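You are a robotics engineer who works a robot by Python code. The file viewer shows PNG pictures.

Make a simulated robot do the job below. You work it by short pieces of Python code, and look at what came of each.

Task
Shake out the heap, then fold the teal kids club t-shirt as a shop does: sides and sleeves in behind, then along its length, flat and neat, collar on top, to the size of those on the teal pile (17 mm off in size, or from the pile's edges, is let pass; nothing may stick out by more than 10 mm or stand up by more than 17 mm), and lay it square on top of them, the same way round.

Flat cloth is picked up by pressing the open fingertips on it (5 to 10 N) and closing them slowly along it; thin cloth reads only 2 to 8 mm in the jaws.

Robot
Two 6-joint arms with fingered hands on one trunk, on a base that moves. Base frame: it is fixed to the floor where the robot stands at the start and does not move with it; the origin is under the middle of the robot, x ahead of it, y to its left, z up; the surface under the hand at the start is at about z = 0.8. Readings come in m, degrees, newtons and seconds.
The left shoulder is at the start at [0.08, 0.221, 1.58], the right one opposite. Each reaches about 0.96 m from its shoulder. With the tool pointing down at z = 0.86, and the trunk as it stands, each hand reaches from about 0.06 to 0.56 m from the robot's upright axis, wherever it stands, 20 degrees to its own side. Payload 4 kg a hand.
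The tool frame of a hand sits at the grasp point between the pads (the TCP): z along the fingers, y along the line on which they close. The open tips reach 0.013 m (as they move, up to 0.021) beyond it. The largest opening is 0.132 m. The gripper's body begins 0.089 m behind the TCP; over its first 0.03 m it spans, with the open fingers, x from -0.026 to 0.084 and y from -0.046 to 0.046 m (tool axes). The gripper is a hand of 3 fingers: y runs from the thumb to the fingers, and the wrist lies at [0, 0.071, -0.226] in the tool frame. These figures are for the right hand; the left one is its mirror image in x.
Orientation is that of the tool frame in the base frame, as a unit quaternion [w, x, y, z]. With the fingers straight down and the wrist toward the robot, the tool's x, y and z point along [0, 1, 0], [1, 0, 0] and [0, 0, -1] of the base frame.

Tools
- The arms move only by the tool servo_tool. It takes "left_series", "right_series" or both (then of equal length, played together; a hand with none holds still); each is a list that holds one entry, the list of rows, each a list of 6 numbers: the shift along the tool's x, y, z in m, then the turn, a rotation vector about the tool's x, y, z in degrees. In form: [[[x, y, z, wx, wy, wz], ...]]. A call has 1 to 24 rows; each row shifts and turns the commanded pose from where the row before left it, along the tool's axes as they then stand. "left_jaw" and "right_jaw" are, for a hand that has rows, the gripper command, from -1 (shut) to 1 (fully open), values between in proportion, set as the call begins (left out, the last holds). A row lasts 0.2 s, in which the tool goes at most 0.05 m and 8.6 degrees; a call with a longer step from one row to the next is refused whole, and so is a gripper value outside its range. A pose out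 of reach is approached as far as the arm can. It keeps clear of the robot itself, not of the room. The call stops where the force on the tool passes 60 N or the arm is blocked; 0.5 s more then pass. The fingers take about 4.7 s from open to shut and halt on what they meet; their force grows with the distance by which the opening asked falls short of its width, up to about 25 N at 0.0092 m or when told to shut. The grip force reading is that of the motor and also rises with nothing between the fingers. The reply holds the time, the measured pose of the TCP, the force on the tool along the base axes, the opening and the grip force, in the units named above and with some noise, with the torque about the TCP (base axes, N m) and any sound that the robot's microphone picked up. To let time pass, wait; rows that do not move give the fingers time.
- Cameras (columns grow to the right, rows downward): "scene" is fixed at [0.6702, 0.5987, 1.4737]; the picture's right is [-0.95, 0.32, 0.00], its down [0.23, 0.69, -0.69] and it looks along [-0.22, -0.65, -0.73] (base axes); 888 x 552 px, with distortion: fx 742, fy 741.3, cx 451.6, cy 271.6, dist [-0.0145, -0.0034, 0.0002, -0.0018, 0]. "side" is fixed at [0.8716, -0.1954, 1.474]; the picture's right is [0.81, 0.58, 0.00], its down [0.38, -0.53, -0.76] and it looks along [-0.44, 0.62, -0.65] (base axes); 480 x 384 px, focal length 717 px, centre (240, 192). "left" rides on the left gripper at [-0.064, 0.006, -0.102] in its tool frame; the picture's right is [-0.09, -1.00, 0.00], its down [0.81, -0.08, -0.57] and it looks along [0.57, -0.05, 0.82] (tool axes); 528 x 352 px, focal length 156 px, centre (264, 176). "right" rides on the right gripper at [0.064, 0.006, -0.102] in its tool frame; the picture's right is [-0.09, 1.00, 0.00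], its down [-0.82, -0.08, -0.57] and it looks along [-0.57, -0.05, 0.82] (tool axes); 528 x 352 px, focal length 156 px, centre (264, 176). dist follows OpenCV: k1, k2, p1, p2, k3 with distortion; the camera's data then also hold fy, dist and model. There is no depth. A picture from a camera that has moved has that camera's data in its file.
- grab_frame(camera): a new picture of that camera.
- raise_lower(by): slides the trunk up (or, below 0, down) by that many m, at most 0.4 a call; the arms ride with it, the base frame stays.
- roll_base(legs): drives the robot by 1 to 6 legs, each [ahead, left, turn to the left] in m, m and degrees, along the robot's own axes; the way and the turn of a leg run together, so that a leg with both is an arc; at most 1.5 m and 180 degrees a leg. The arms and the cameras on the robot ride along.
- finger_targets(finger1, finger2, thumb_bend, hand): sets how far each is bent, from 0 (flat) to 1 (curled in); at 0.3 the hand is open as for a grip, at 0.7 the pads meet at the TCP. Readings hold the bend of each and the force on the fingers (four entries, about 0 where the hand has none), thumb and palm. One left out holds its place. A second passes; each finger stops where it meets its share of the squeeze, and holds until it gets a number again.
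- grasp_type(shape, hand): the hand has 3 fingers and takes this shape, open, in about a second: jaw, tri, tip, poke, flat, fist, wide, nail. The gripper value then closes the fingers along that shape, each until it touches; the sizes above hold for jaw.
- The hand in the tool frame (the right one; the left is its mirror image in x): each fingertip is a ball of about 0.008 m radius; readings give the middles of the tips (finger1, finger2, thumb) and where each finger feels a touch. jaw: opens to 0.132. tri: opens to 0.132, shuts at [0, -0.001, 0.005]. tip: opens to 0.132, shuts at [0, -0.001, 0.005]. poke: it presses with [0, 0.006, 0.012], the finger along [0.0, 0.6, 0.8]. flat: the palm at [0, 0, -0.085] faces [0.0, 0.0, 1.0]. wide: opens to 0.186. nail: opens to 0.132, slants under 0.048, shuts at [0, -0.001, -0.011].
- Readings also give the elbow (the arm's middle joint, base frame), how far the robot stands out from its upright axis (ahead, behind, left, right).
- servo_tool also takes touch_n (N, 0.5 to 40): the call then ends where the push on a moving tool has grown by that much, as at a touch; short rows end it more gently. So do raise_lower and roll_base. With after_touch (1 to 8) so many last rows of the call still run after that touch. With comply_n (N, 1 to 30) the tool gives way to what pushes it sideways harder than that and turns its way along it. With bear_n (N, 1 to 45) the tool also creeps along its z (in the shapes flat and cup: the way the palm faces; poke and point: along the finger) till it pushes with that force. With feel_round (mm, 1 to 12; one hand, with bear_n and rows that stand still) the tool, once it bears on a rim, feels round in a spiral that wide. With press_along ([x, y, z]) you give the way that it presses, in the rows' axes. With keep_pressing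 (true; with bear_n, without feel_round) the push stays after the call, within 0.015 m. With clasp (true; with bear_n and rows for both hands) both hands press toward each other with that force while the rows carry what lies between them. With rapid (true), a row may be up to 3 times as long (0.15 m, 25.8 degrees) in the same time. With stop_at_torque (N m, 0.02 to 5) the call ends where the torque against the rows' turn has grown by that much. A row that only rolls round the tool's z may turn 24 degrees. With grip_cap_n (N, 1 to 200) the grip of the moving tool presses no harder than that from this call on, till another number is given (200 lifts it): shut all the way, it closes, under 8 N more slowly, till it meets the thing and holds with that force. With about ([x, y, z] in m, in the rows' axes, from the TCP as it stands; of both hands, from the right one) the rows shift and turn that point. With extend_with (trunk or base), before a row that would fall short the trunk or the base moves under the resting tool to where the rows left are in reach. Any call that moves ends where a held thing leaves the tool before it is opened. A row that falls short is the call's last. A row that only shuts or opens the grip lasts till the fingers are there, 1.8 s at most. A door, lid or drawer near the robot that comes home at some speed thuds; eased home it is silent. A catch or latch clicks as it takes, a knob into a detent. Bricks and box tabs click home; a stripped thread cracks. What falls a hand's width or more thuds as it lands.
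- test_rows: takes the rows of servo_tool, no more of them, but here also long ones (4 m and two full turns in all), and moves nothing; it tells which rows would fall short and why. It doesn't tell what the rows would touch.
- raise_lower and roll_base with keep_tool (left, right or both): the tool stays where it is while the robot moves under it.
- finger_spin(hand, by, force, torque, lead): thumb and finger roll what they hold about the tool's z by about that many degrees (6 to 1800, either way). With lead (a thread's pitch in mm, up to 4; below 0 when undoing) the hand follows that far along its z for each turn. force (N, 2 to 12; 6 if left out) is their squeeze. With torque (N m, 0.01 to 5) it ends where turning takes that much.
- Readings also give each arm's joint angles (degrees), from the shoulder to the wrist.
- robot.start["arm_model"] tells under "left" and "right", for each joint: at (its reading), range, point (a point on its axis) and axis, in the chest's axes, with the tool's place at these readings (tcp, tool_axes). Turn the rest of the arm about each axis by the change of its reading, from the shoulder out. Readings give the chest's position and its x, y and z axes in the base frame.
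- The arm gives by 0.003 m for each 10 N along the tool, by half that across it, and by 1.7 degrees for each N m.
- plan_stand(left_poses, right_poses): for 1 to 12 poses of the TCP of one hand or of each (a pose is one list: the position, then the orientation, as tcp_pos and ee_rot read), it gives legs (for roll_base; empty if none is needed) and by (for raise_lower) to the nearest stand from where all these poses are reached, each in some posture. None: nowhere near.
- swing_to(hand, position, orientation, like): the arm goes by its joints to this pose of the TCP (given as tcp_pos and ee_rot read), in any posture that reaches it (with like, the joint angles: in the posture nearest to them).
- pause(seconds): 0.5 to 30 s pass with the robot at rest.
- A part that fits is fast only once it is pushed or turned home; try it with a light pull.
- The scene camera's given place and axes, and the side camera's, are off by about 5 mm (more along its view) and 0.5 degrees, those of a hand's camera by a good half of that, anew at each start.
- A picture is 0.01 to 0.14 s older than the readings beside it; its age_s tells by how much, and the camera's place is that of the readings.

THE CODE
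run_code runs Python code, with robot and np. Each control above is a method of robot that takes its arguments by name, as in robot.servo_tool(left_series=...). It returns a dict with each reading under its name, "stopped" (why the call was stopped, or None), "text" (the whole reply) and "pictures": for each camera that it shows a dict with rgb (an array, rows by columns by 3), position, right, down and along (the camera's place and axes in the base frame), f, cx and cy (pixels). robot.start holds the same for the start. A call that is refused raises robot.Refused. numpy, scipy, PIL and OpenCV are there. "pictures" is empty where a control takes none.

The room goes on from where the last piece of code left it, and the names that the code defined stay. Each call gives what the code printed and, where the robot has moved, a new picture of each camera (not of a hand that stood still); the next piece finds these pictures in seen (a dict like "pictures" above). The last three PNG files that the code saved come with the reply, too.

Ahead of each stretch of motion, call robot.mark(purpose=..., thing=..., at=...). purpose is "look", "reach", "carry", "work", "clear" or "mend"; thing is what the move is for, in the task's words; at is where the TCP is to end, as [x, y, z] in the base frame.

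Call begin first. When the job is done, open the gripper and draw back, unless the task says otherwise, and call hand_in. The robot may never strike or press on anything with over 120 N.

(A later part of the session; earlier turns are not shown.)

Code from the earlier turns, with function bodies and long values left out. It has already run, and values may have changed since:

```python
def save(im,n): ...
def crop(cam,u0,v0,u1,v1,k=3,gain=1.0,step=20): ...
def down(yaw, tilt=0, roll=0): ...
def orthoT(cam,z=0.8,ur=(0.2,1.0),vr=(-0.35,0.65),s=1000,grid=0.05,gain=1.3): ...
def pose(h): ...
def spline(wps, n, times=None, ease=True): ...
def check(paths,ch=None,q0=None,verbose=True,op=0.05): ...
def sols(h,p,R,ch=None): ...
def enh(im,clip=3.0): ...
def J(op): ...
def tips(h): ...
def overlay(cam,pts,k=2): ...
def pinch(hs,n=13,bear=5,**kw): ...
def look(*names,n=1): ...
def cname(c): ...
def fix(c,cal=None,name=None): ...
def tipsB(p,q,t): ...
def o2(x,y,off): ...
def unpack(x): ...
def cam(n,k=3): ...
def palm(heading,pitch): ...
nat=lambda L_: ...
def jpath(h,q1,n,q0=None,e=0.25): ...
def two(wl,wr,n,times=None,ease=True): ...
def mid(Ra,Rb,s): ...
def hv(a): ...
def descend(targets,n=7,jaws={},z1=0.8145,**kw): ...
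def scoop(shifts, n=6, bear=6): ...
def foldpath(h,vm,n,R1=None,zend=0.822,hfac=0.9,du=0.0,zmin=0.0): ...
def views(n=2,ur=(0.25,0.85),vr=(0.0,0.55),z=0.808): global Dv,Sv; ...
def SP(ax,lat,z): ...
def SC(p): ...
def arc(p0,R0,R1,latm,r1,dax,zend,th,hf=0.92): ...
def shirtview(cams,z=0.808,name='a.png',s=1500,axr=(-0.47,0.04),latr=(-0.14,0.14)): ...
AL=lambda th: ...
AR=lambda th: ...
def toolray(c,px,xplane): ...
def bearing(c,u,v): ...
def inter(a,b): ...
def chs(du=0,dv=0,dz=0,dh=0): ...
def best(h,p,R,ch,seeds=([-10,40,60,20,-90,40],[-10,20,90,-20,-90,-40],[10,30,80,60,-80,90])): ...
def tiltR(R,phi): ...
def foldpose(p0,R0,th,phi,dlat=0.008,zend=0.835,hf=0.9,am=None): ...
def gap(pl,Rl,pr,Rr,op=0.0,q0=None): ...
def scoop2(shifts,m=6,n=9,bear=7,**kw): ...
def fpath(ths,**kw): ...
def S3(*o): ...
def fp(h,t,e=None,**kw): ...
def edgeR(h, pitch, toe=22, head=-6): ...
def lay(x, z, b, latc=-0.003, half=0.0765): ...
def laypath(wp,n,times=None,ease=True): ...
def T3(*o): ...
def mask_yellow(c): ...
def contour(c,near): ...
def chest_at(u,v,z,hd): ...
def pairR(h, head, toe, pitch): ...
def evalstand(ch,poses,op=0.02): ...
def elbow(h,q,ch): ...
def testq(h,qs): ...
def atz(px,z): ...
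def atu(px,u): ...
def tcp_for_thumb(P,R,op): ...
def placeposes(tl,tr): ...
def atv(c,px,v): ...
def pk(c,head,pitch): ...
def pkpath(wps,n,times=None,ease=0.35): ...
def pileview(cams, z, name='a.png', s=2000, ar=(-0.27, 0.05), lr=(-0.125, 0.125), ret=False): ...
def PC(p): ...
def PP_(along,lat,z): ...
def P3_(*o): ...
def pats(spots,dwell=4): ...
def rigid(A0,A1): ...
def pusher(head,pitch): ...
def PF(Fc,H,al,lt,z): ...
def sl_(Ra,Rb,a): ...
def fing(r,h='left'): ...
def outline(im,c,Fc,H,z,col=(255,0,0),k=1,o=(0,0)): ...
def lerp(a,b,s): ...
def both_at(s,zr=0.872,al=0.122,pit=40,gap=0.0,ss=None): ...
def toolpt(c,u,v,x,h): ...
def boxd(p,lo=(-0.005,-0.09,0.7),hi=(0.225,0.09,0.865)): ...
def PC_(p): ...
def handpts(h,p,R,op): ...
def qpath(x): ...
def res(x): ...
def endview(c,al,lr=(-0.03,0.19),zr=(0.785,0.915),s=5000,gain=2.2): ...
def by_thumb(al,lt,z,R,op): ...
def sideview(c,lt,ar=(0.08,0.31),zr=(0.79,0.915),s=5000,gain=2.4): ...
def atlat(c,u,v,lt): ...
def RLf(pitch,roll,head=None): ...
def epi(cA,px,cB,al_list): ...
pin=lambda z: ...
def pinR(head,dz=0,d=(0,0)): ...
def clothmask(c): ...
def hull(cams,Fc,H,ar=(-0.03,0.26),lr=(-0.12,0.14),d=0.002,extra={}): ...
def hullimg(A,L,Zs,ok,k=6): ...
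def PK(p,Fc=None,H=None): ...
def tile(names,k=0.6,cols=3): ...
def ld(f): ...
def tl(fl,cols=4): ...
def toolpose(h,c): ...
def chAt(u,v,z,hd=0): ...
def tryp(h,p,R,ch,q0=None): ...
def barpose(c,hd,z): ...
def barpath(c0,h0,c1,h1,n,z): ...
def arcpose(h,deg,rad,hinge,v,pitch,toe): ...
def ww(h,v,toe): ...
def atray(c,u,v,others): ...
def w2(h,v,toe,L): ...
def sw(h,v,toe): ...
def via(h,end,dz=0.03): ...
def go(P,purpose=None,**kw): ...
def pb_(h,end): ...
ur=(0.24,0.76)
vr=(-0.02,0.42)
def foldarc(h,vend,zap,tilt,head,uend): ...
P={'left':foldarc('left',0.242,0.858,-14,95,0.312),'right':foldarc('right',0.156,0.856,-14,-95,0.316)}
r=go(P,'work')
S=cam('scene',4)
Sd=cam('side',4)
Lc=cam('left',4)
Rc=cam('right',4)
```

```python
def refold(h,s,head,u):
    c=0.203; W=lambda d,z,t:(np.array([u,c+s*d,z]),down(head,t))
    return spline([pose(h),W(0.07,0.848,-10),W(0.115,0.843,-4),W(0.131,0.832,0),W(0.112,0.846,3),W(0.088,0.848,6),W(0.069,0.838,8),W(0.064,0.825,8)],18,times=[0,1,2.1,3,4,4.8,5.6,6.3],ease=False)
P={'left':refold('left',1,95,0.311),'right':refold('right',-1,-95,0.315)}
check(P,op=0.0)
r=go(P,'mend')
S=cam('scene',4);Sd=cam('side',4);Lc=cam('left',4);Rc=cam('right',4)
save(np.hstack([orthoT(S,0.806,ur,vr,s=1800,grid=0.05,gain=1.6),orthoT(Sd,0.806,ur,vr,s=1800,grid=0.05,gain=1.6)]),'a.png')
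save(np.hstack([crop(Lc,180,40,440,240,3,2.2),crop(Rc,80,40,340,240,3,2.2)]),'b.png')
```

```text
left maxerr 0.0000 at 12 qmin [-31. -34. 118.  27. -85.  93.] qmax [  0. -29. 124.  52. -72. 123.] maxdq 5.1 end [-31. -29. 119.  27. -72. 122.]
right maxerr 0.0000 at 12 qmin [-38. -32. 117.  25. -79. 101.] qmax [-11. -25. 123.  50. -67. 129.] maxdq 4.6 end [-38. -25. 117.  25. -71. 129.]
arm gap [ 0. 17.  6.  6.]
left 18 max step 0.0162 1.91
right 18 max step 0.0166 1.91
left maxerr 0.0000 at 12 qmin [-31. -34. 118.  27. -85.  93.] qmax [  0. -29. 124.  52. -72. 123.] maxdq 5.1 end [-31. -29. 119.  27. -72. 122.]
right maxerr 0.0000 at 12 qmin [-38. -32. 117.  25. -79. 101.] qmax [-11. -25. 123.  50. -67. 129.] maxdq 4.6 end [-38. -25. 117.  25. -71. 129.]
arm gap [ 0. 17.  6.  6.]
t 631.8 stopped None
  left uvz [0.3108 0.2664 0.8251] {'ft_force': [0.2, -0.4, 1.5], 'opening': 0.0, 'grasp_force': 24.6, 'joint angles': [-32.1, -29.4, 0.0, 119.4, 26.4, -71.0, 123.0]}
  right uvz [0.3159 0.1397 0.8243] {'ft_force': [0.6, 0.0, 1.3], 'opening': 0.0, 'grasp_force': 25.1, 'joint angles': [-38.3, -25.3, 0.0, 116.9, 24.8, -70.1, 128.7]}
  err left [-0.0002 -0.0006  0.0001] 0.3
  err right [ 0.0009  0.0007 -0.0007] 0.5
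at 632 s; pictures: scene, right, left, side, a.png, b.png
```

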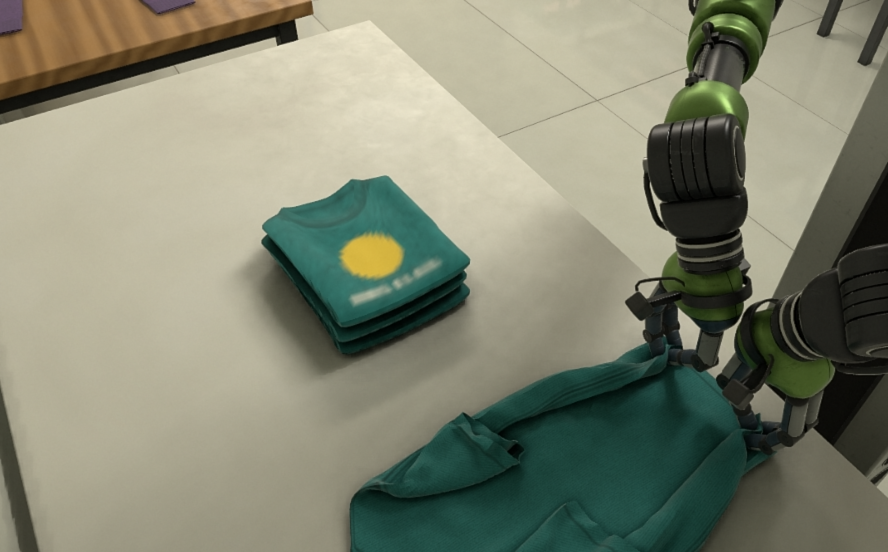

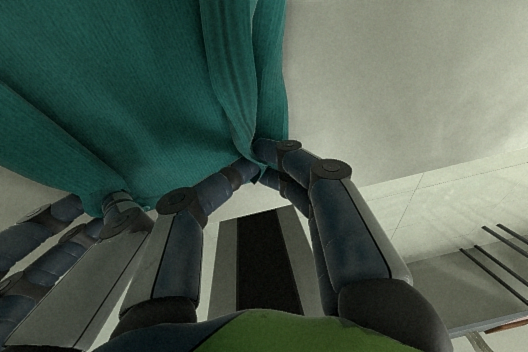

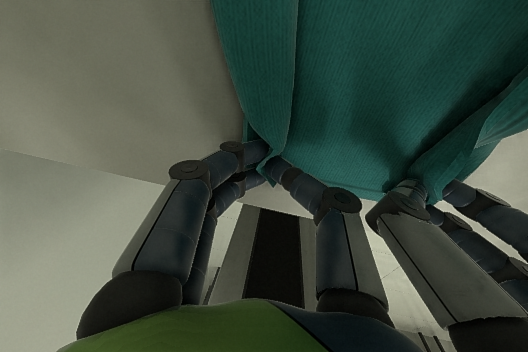

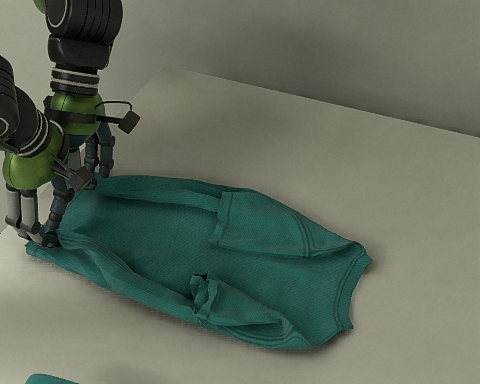

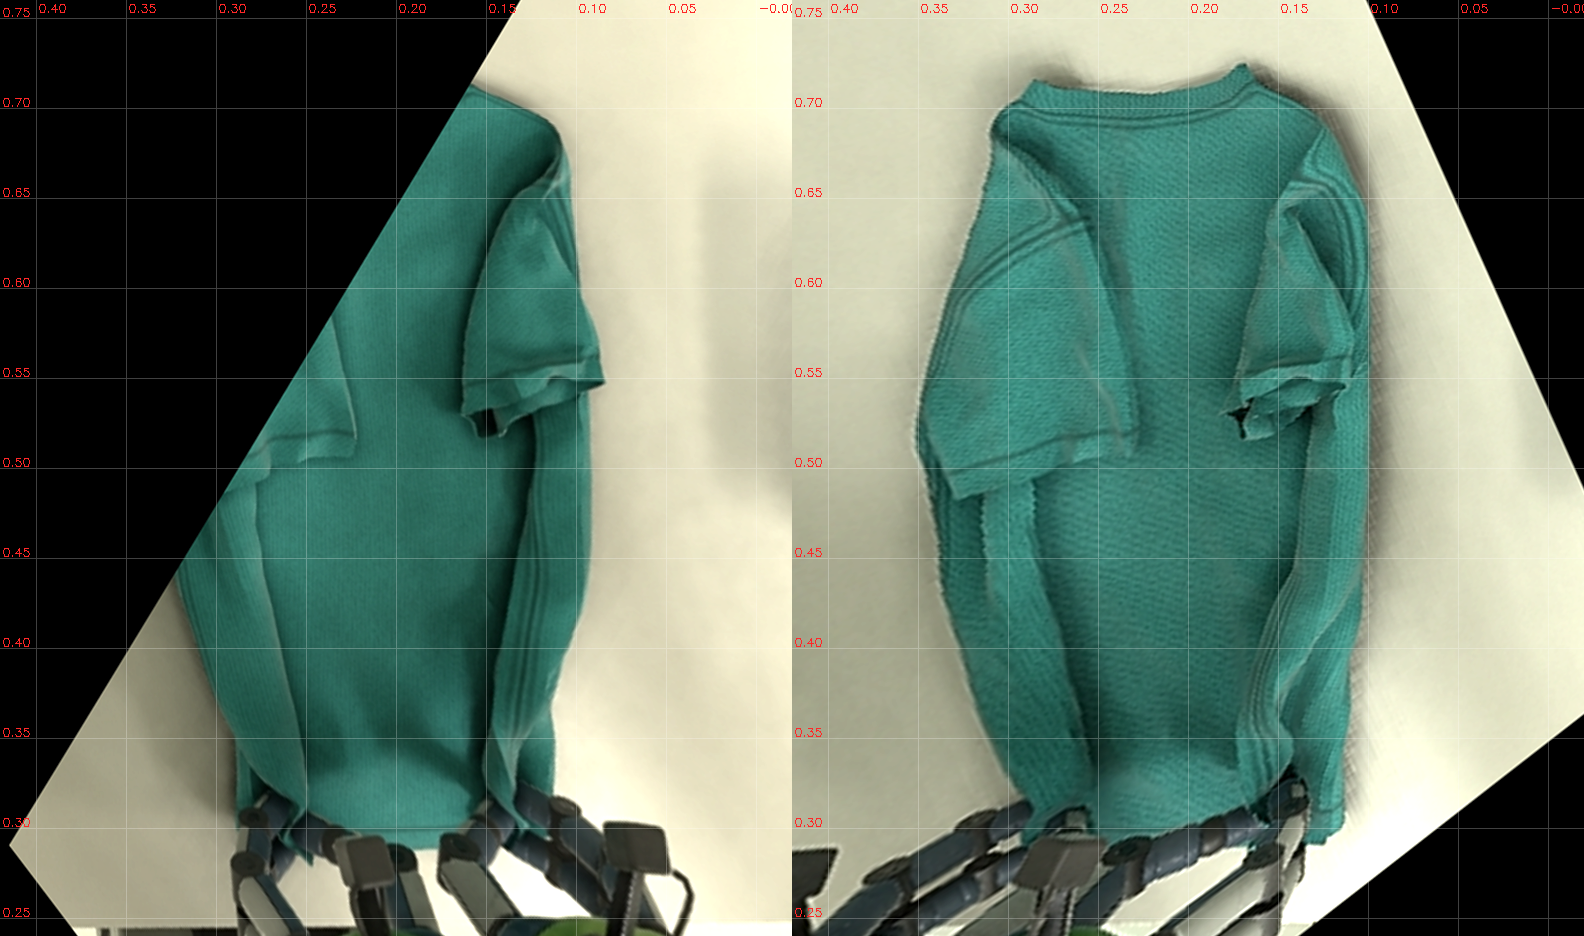

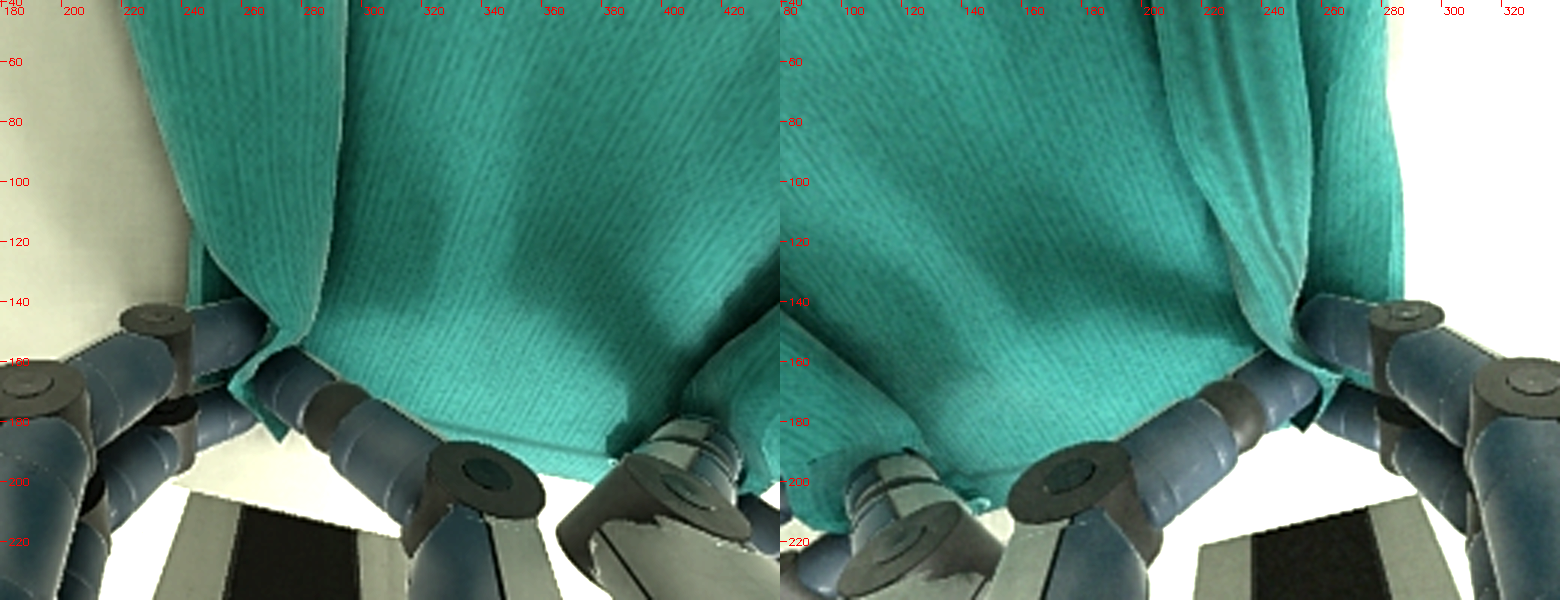

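```python
def rel(h,s,head):
    p,R=pose(h); W=lambda d,z,t,du=0:(np.array([p[0]+du,p[1]-s*d,z]),down(head,t))
    return [W(0,0.825,6),W(0,0.826,4),W(0.002,0.827,1),W(0.008,0.828,-3),W(0.015,0.829,-7),W(0.02,0.833,-10),W(0.02,0.845,-11),W(0.012,0.865,-11,0.005),W(0.0,0.885,-9,0.02),W(-0.015,0.90,-6,0.045)]
P={'left':rel('left',1,95),'right':rel('right',-1,-95)}
check(P,op=0.024)
r=go(P,'clear',left_jaw=J(0.022),right_jaw=J(0.022))
S=cam('scene',4);Sd=cam('side',4);Lc=cam('left',4);Rc=cam('right',4)
save(np.hstack([orthoT(S,0.806,ur,vr,s=1800,grid=0.05,gain=1.6),orthoT(Sd,0.806,ur,vr,s=1800,grid=0.05,gain=1.6)]),'a.png')
save(crop(Sd,10,150,400,370,4,1.7),'b.png'); save(crop(S,330,340,800,552,3,1.7),'c.png')
```

```text
left maxerr 0.0000 at 3 qmin [-29. -33. 118.  29. -88. 102.] qmax [ -8. -27. 127.  50. -69. 120.] maxdq 6.2 end [ -8. -27. 127.  44. -88. 108.]
right maxerr 0.0000 at 4 qmin [-37. -30. 117.  27. -83. 110.] qmax [-17. -24. 126.  47. -65. 126.] maxdq 6.9 end [-17. -24. 126.  42. -83. 114.]
arm gap [0.005 0.    6.    6.   ]
left 10 max step 0.0328 4.0
right 10 max step 0.0328 4.0
left maxerr 0.0000 at 3 qmin [-29. -33. 118.  29. -88. 102.] qmax [ -8. -27. 127.  50. -69. 120.] maxdq 6.2 end [ -8. -27. 127.  44. -88. 108.]
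right maxerr 0.0000 at 4 qmin [-37. -30. 117.  27. -83. 110.] qmax [-17. -24. 126.  47. -65. 126.] maxdq 6.9 end [-17. -24. 126.  42. -83. 114.]
arm gap [-0.001  5.     6.     6.   ]
t 634.4 stopped None
  left uvz [0.3568 0.282  0.8995] {'ft_force': [0.0, -0.2, -0.1], 'opening': 0.0226, 'grasp_force': 0.1, 'joint angles': [-8.9, -27.2, 0.0, 128.0, 44.0, -87.2, 108.0]}
  right uvz [0.3611 0.1247 0.8998] {'ft_force': [0.7, 0.1, 0.7], 'opening': 0.023, 'grasp_force': 0.0, 'joint angles': [-17.5, -24.6, 0.0, 126.4, 42.2, -83.0, 113.7]}
  err left [ 0.001   0.0005 -0.0005] 0.2
  err right [ 0.0003 -0.     -0.0002] 0.1
at 634 s; pictures: scene, right, left, side, a.png, b.png, c.png
```

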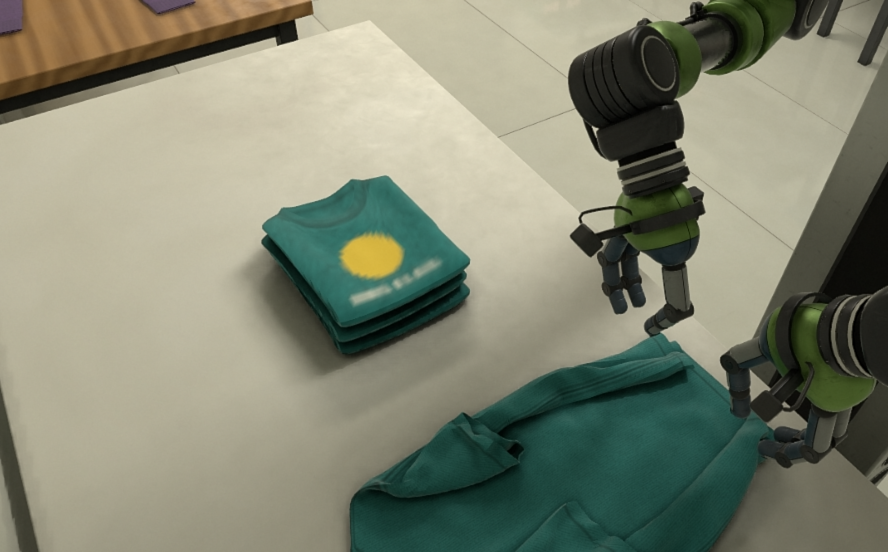

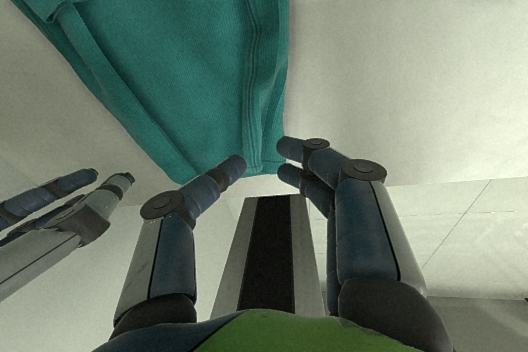

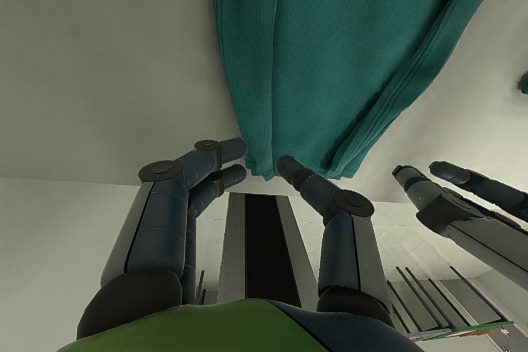

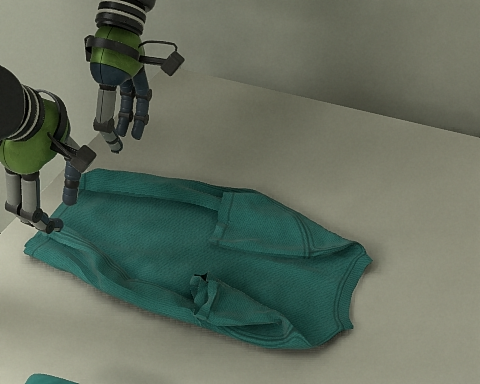

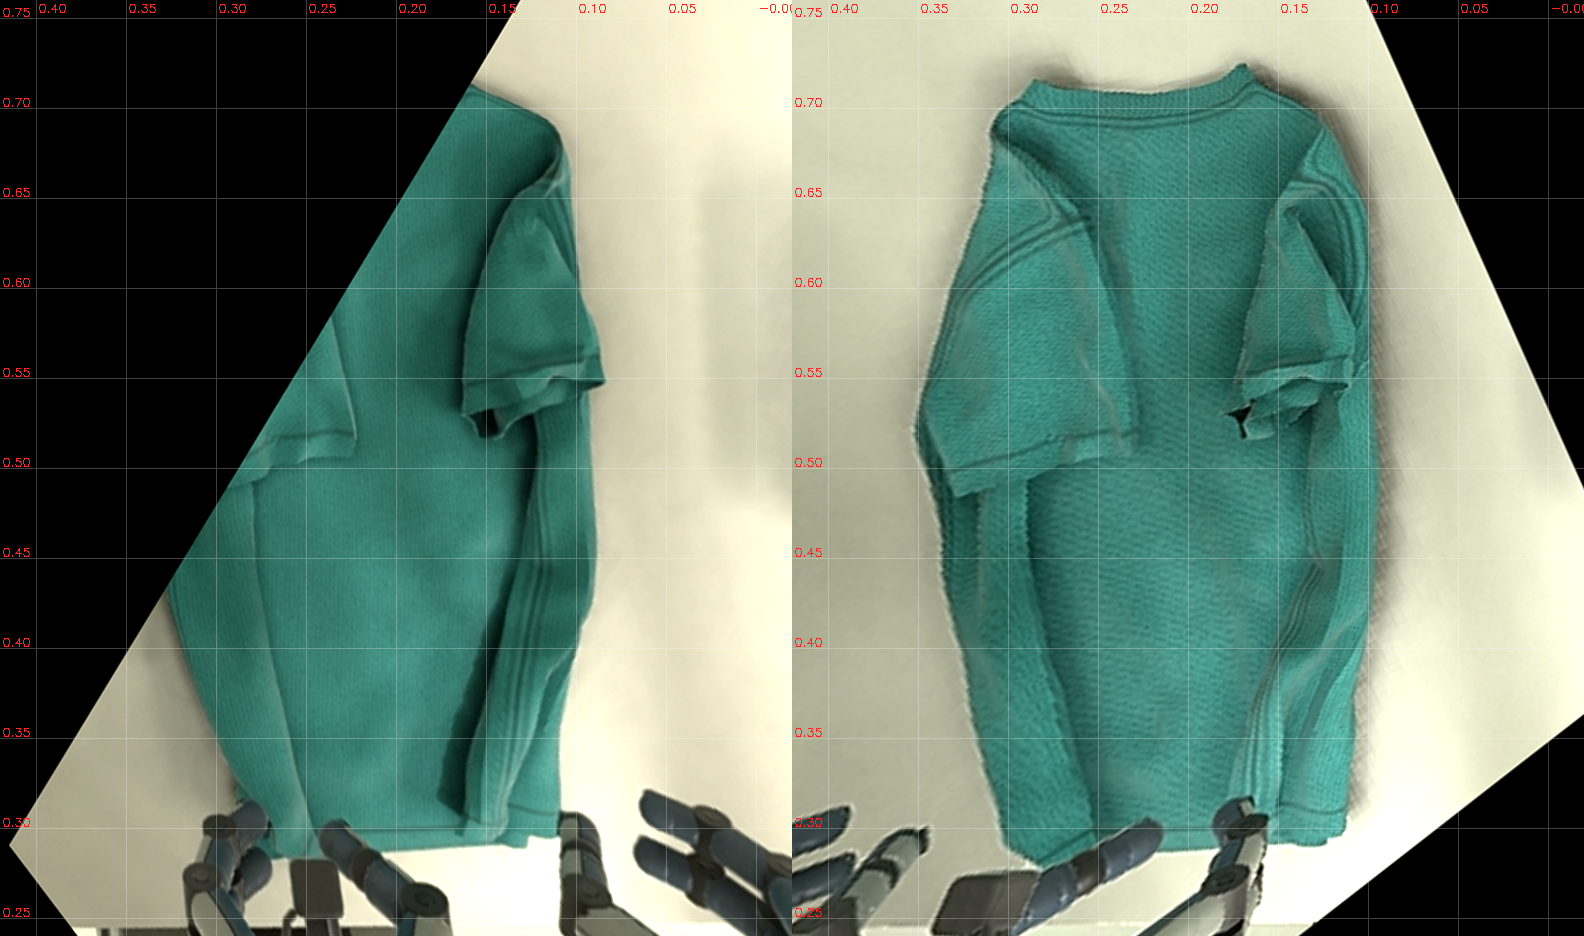

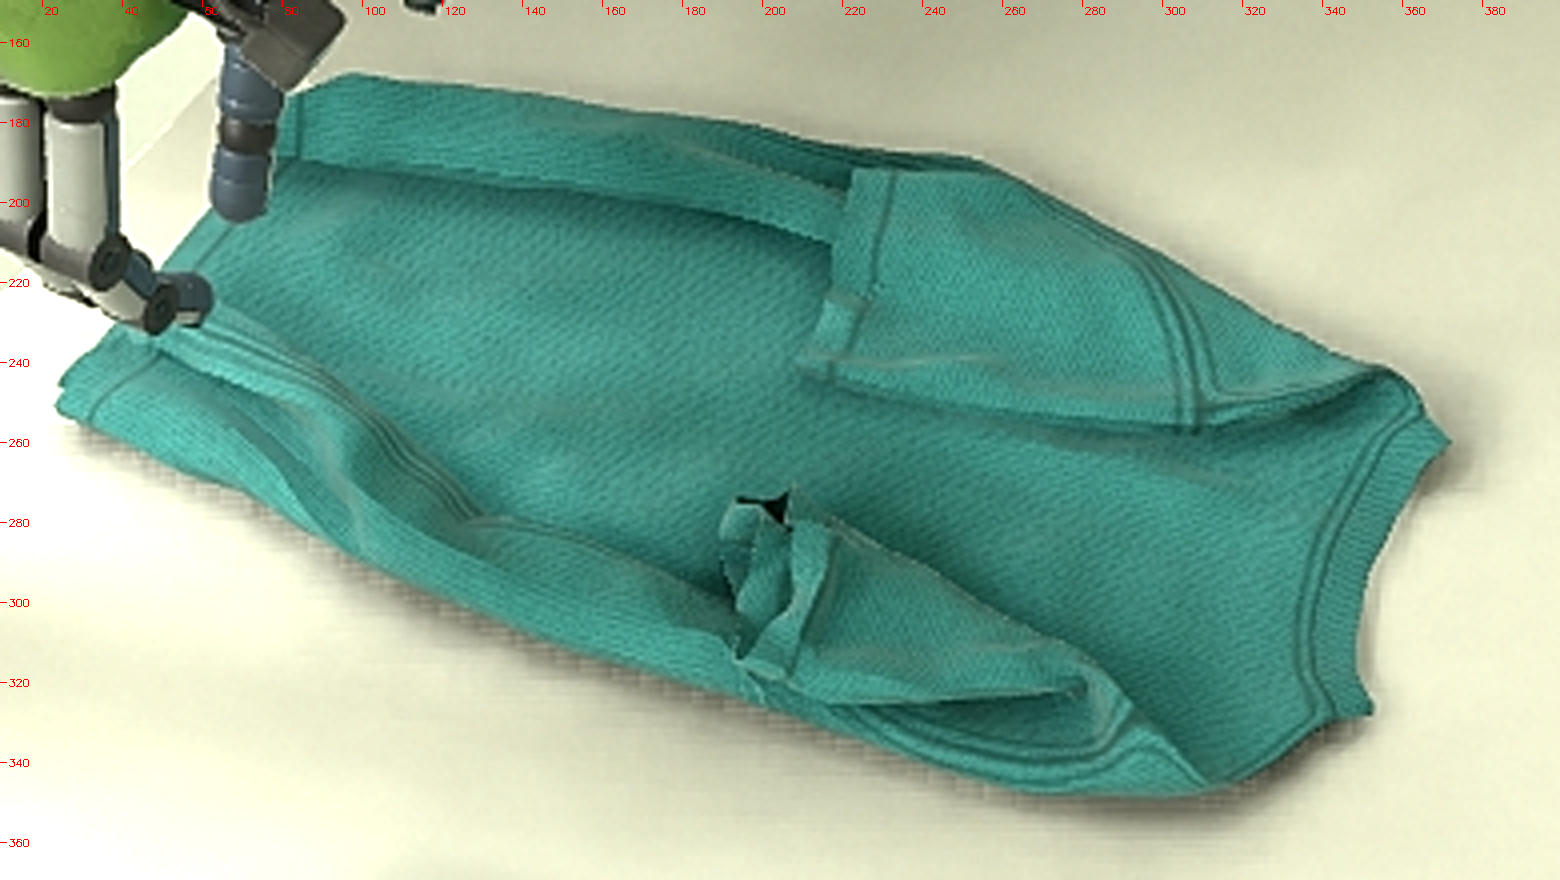

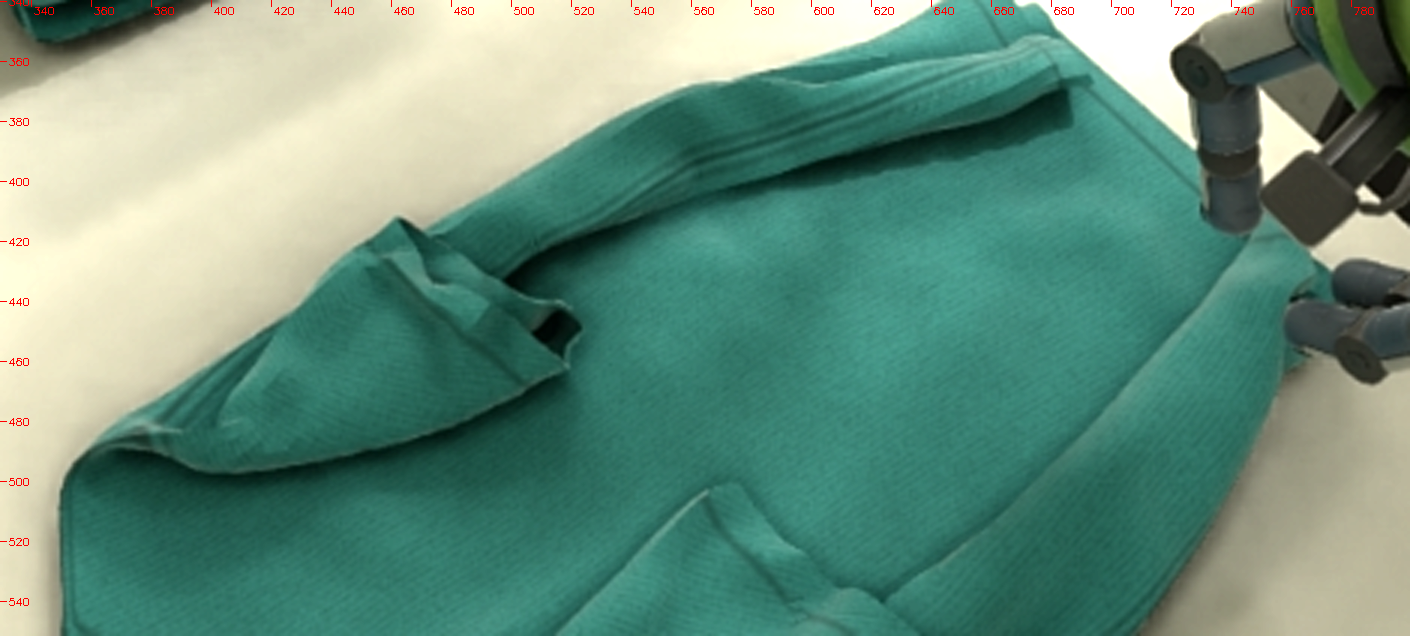

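```python
save(crop(Lc,195,0,345,190,6,2.6,10),'a.png'); save(crop(Rc,40,0,300,190,5,2.4,10),'b.png'); save(crop(S,600,390,800,552,6,2.0,10),'c.png')
```

```text
at 634 s; pictures: a.png, b.png, c.png
```

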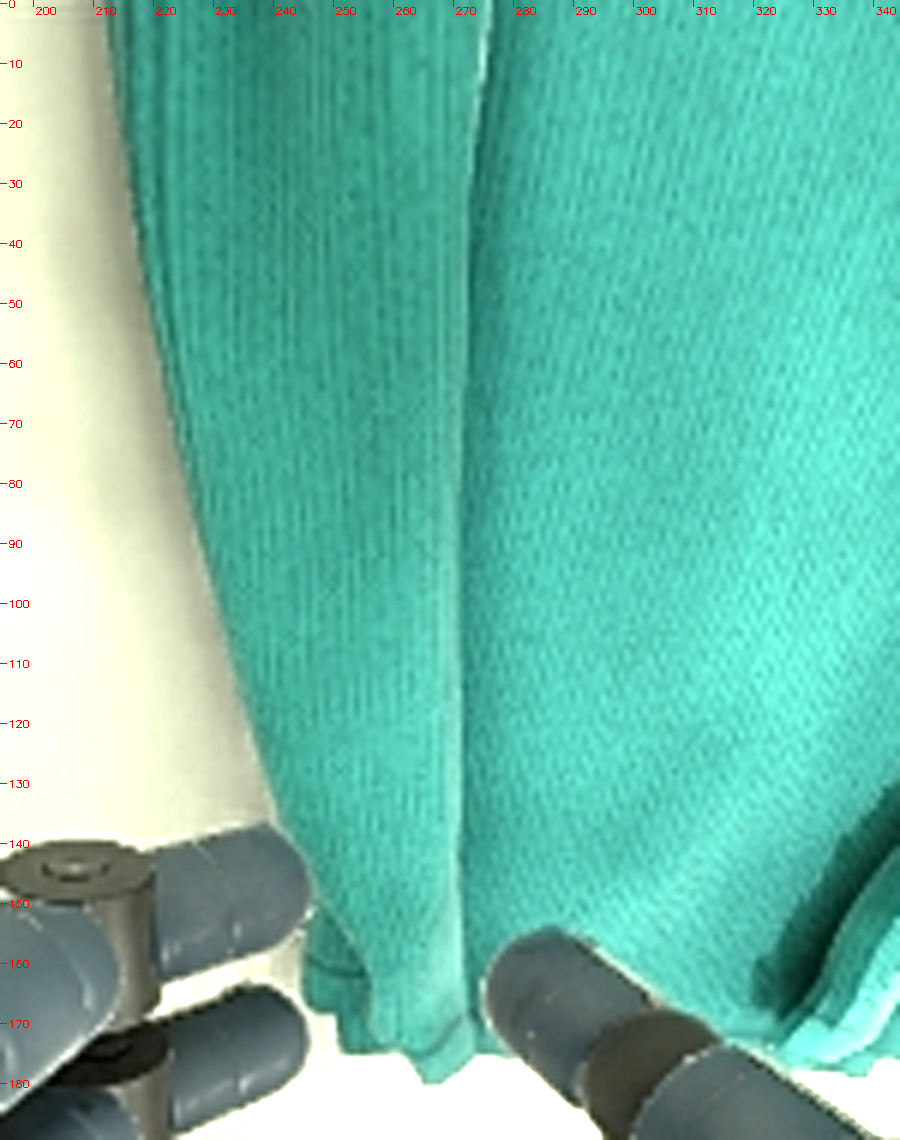

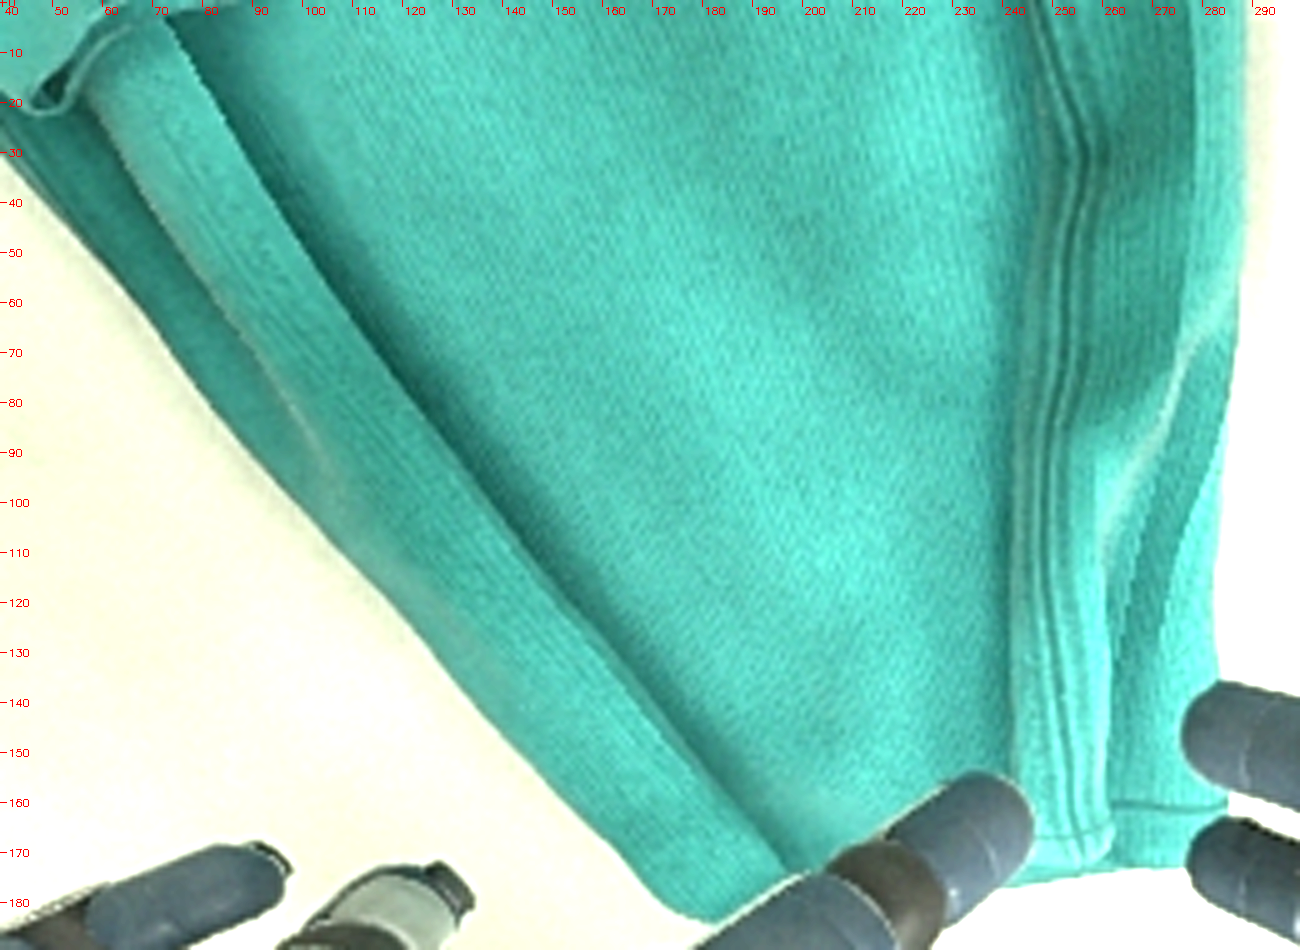

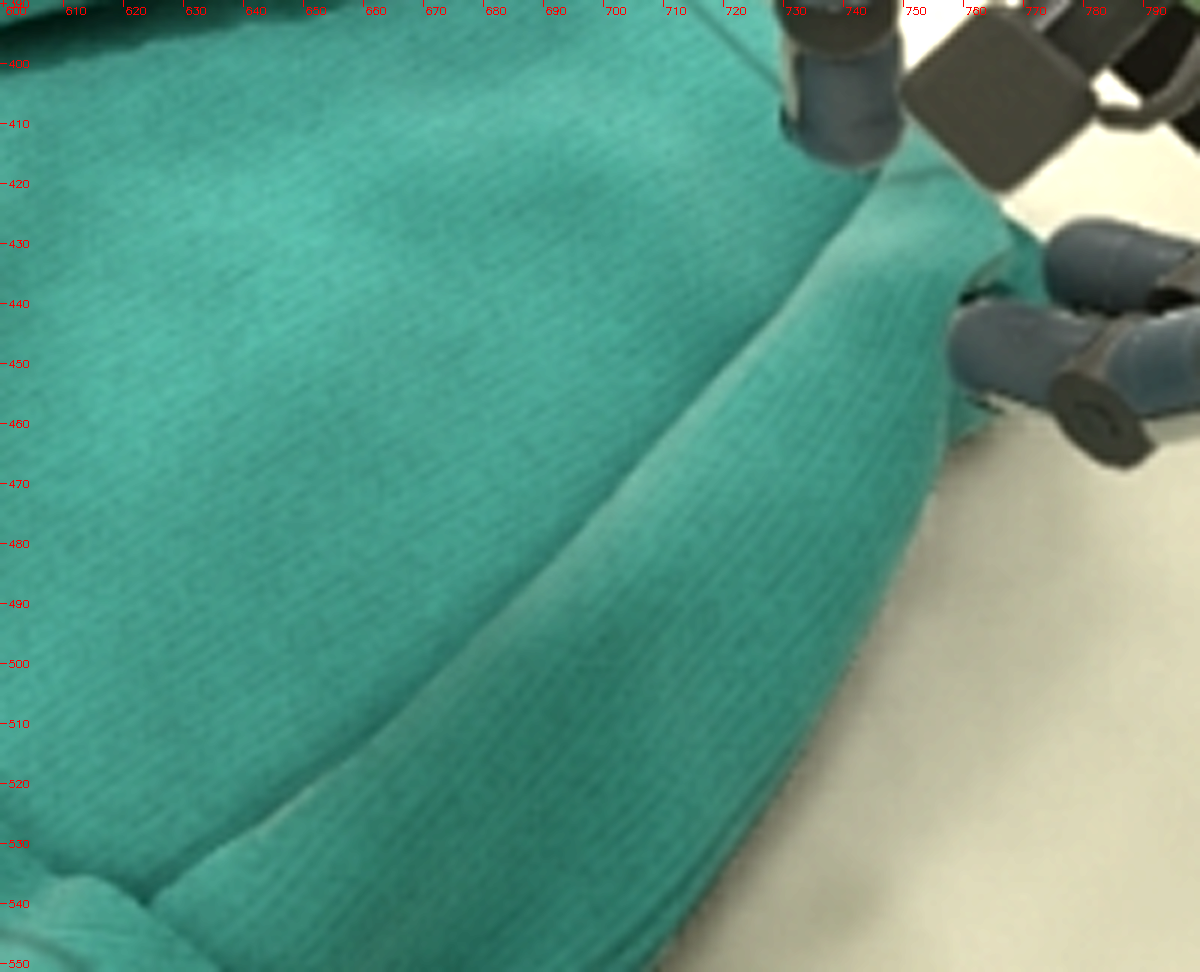

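```python
print(T3((S,570,501),(Sd,211,241)),T3((S,519,462),(Sd,207,271)))
hl=(np.array([0.528,0.252,0.872]),down(100,-6)); hr=(np.array([0.535,0.105,0.895]),down(-95,-14))
P=two([pose('left'),hl],[pose('right'),hr],8)
r=go(P,'reach',left_jaw=J(0.05),right_jaw=J(0.04))
S=cam('scene',4);Sd=cam('side',4);Lc=cam('left',5);Rc=cam('right',5)
save(crop(Lc,130,0,430,220,5,2.4,10),'a.png'); save(crop(Rc,60,0,330,220,5,2.4,10),'b.png')
```

```text
(array([0.5142, 0.2255, 0.813 ]), [0.1, 0.0]) (array([0.5352, 0.1694, 0.82  ]), [0.3, 0.2])
left 8 max step 0.0289 0.79
right 8 max step 0.0288 1.32
left maxerr 0.0000 at 4 qmin [ -9. -24. 101.  43. -88. 108.] qmax [ -8.  -1. 125.  44. -83. 111.] maxdq 4.5 end [ -9.  -1. 101.  43. -83. 111.]
right maxerr 0.0000 at 5 qmin [-15. -22. 100.  43. -91. 103.] qmax [ -3.   1. 124.  53. -85. 113.] maxdq 4.4 end [ -3.   1. 100.  53. -91. 103.]
arm gap [0.06 7.   6.   6.  ]
t 636.8 stopped None
  left uvz [0.5272 0.2511 0.8721] {'ft_force': [0.4, -0.2, 0.4], 'opening': 0.0499, 'grasp_force': 0.1, 'joint angles': [-9.6, -1.7, 0.0, 102.1, 42.8, -83.2, 111.4]}
  right uvz [0.5345 0.1049 0.8955] {'ft_force': [0.5, -0.4, 0.2], 'opening': 0.0403, 'grasp_force': 0.1, 'joint angles': [-2.9, 0.3, 0.0, 101.3, 53.3, -91.2, 103.6]}
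  err left [-0.0008 -0.0009  0.0001] 0.2
  err right [-0.0005 -0.0001  0.0005] 0.3
at 637 s; pictures: scene, right, left, side, a.png, b.png
```

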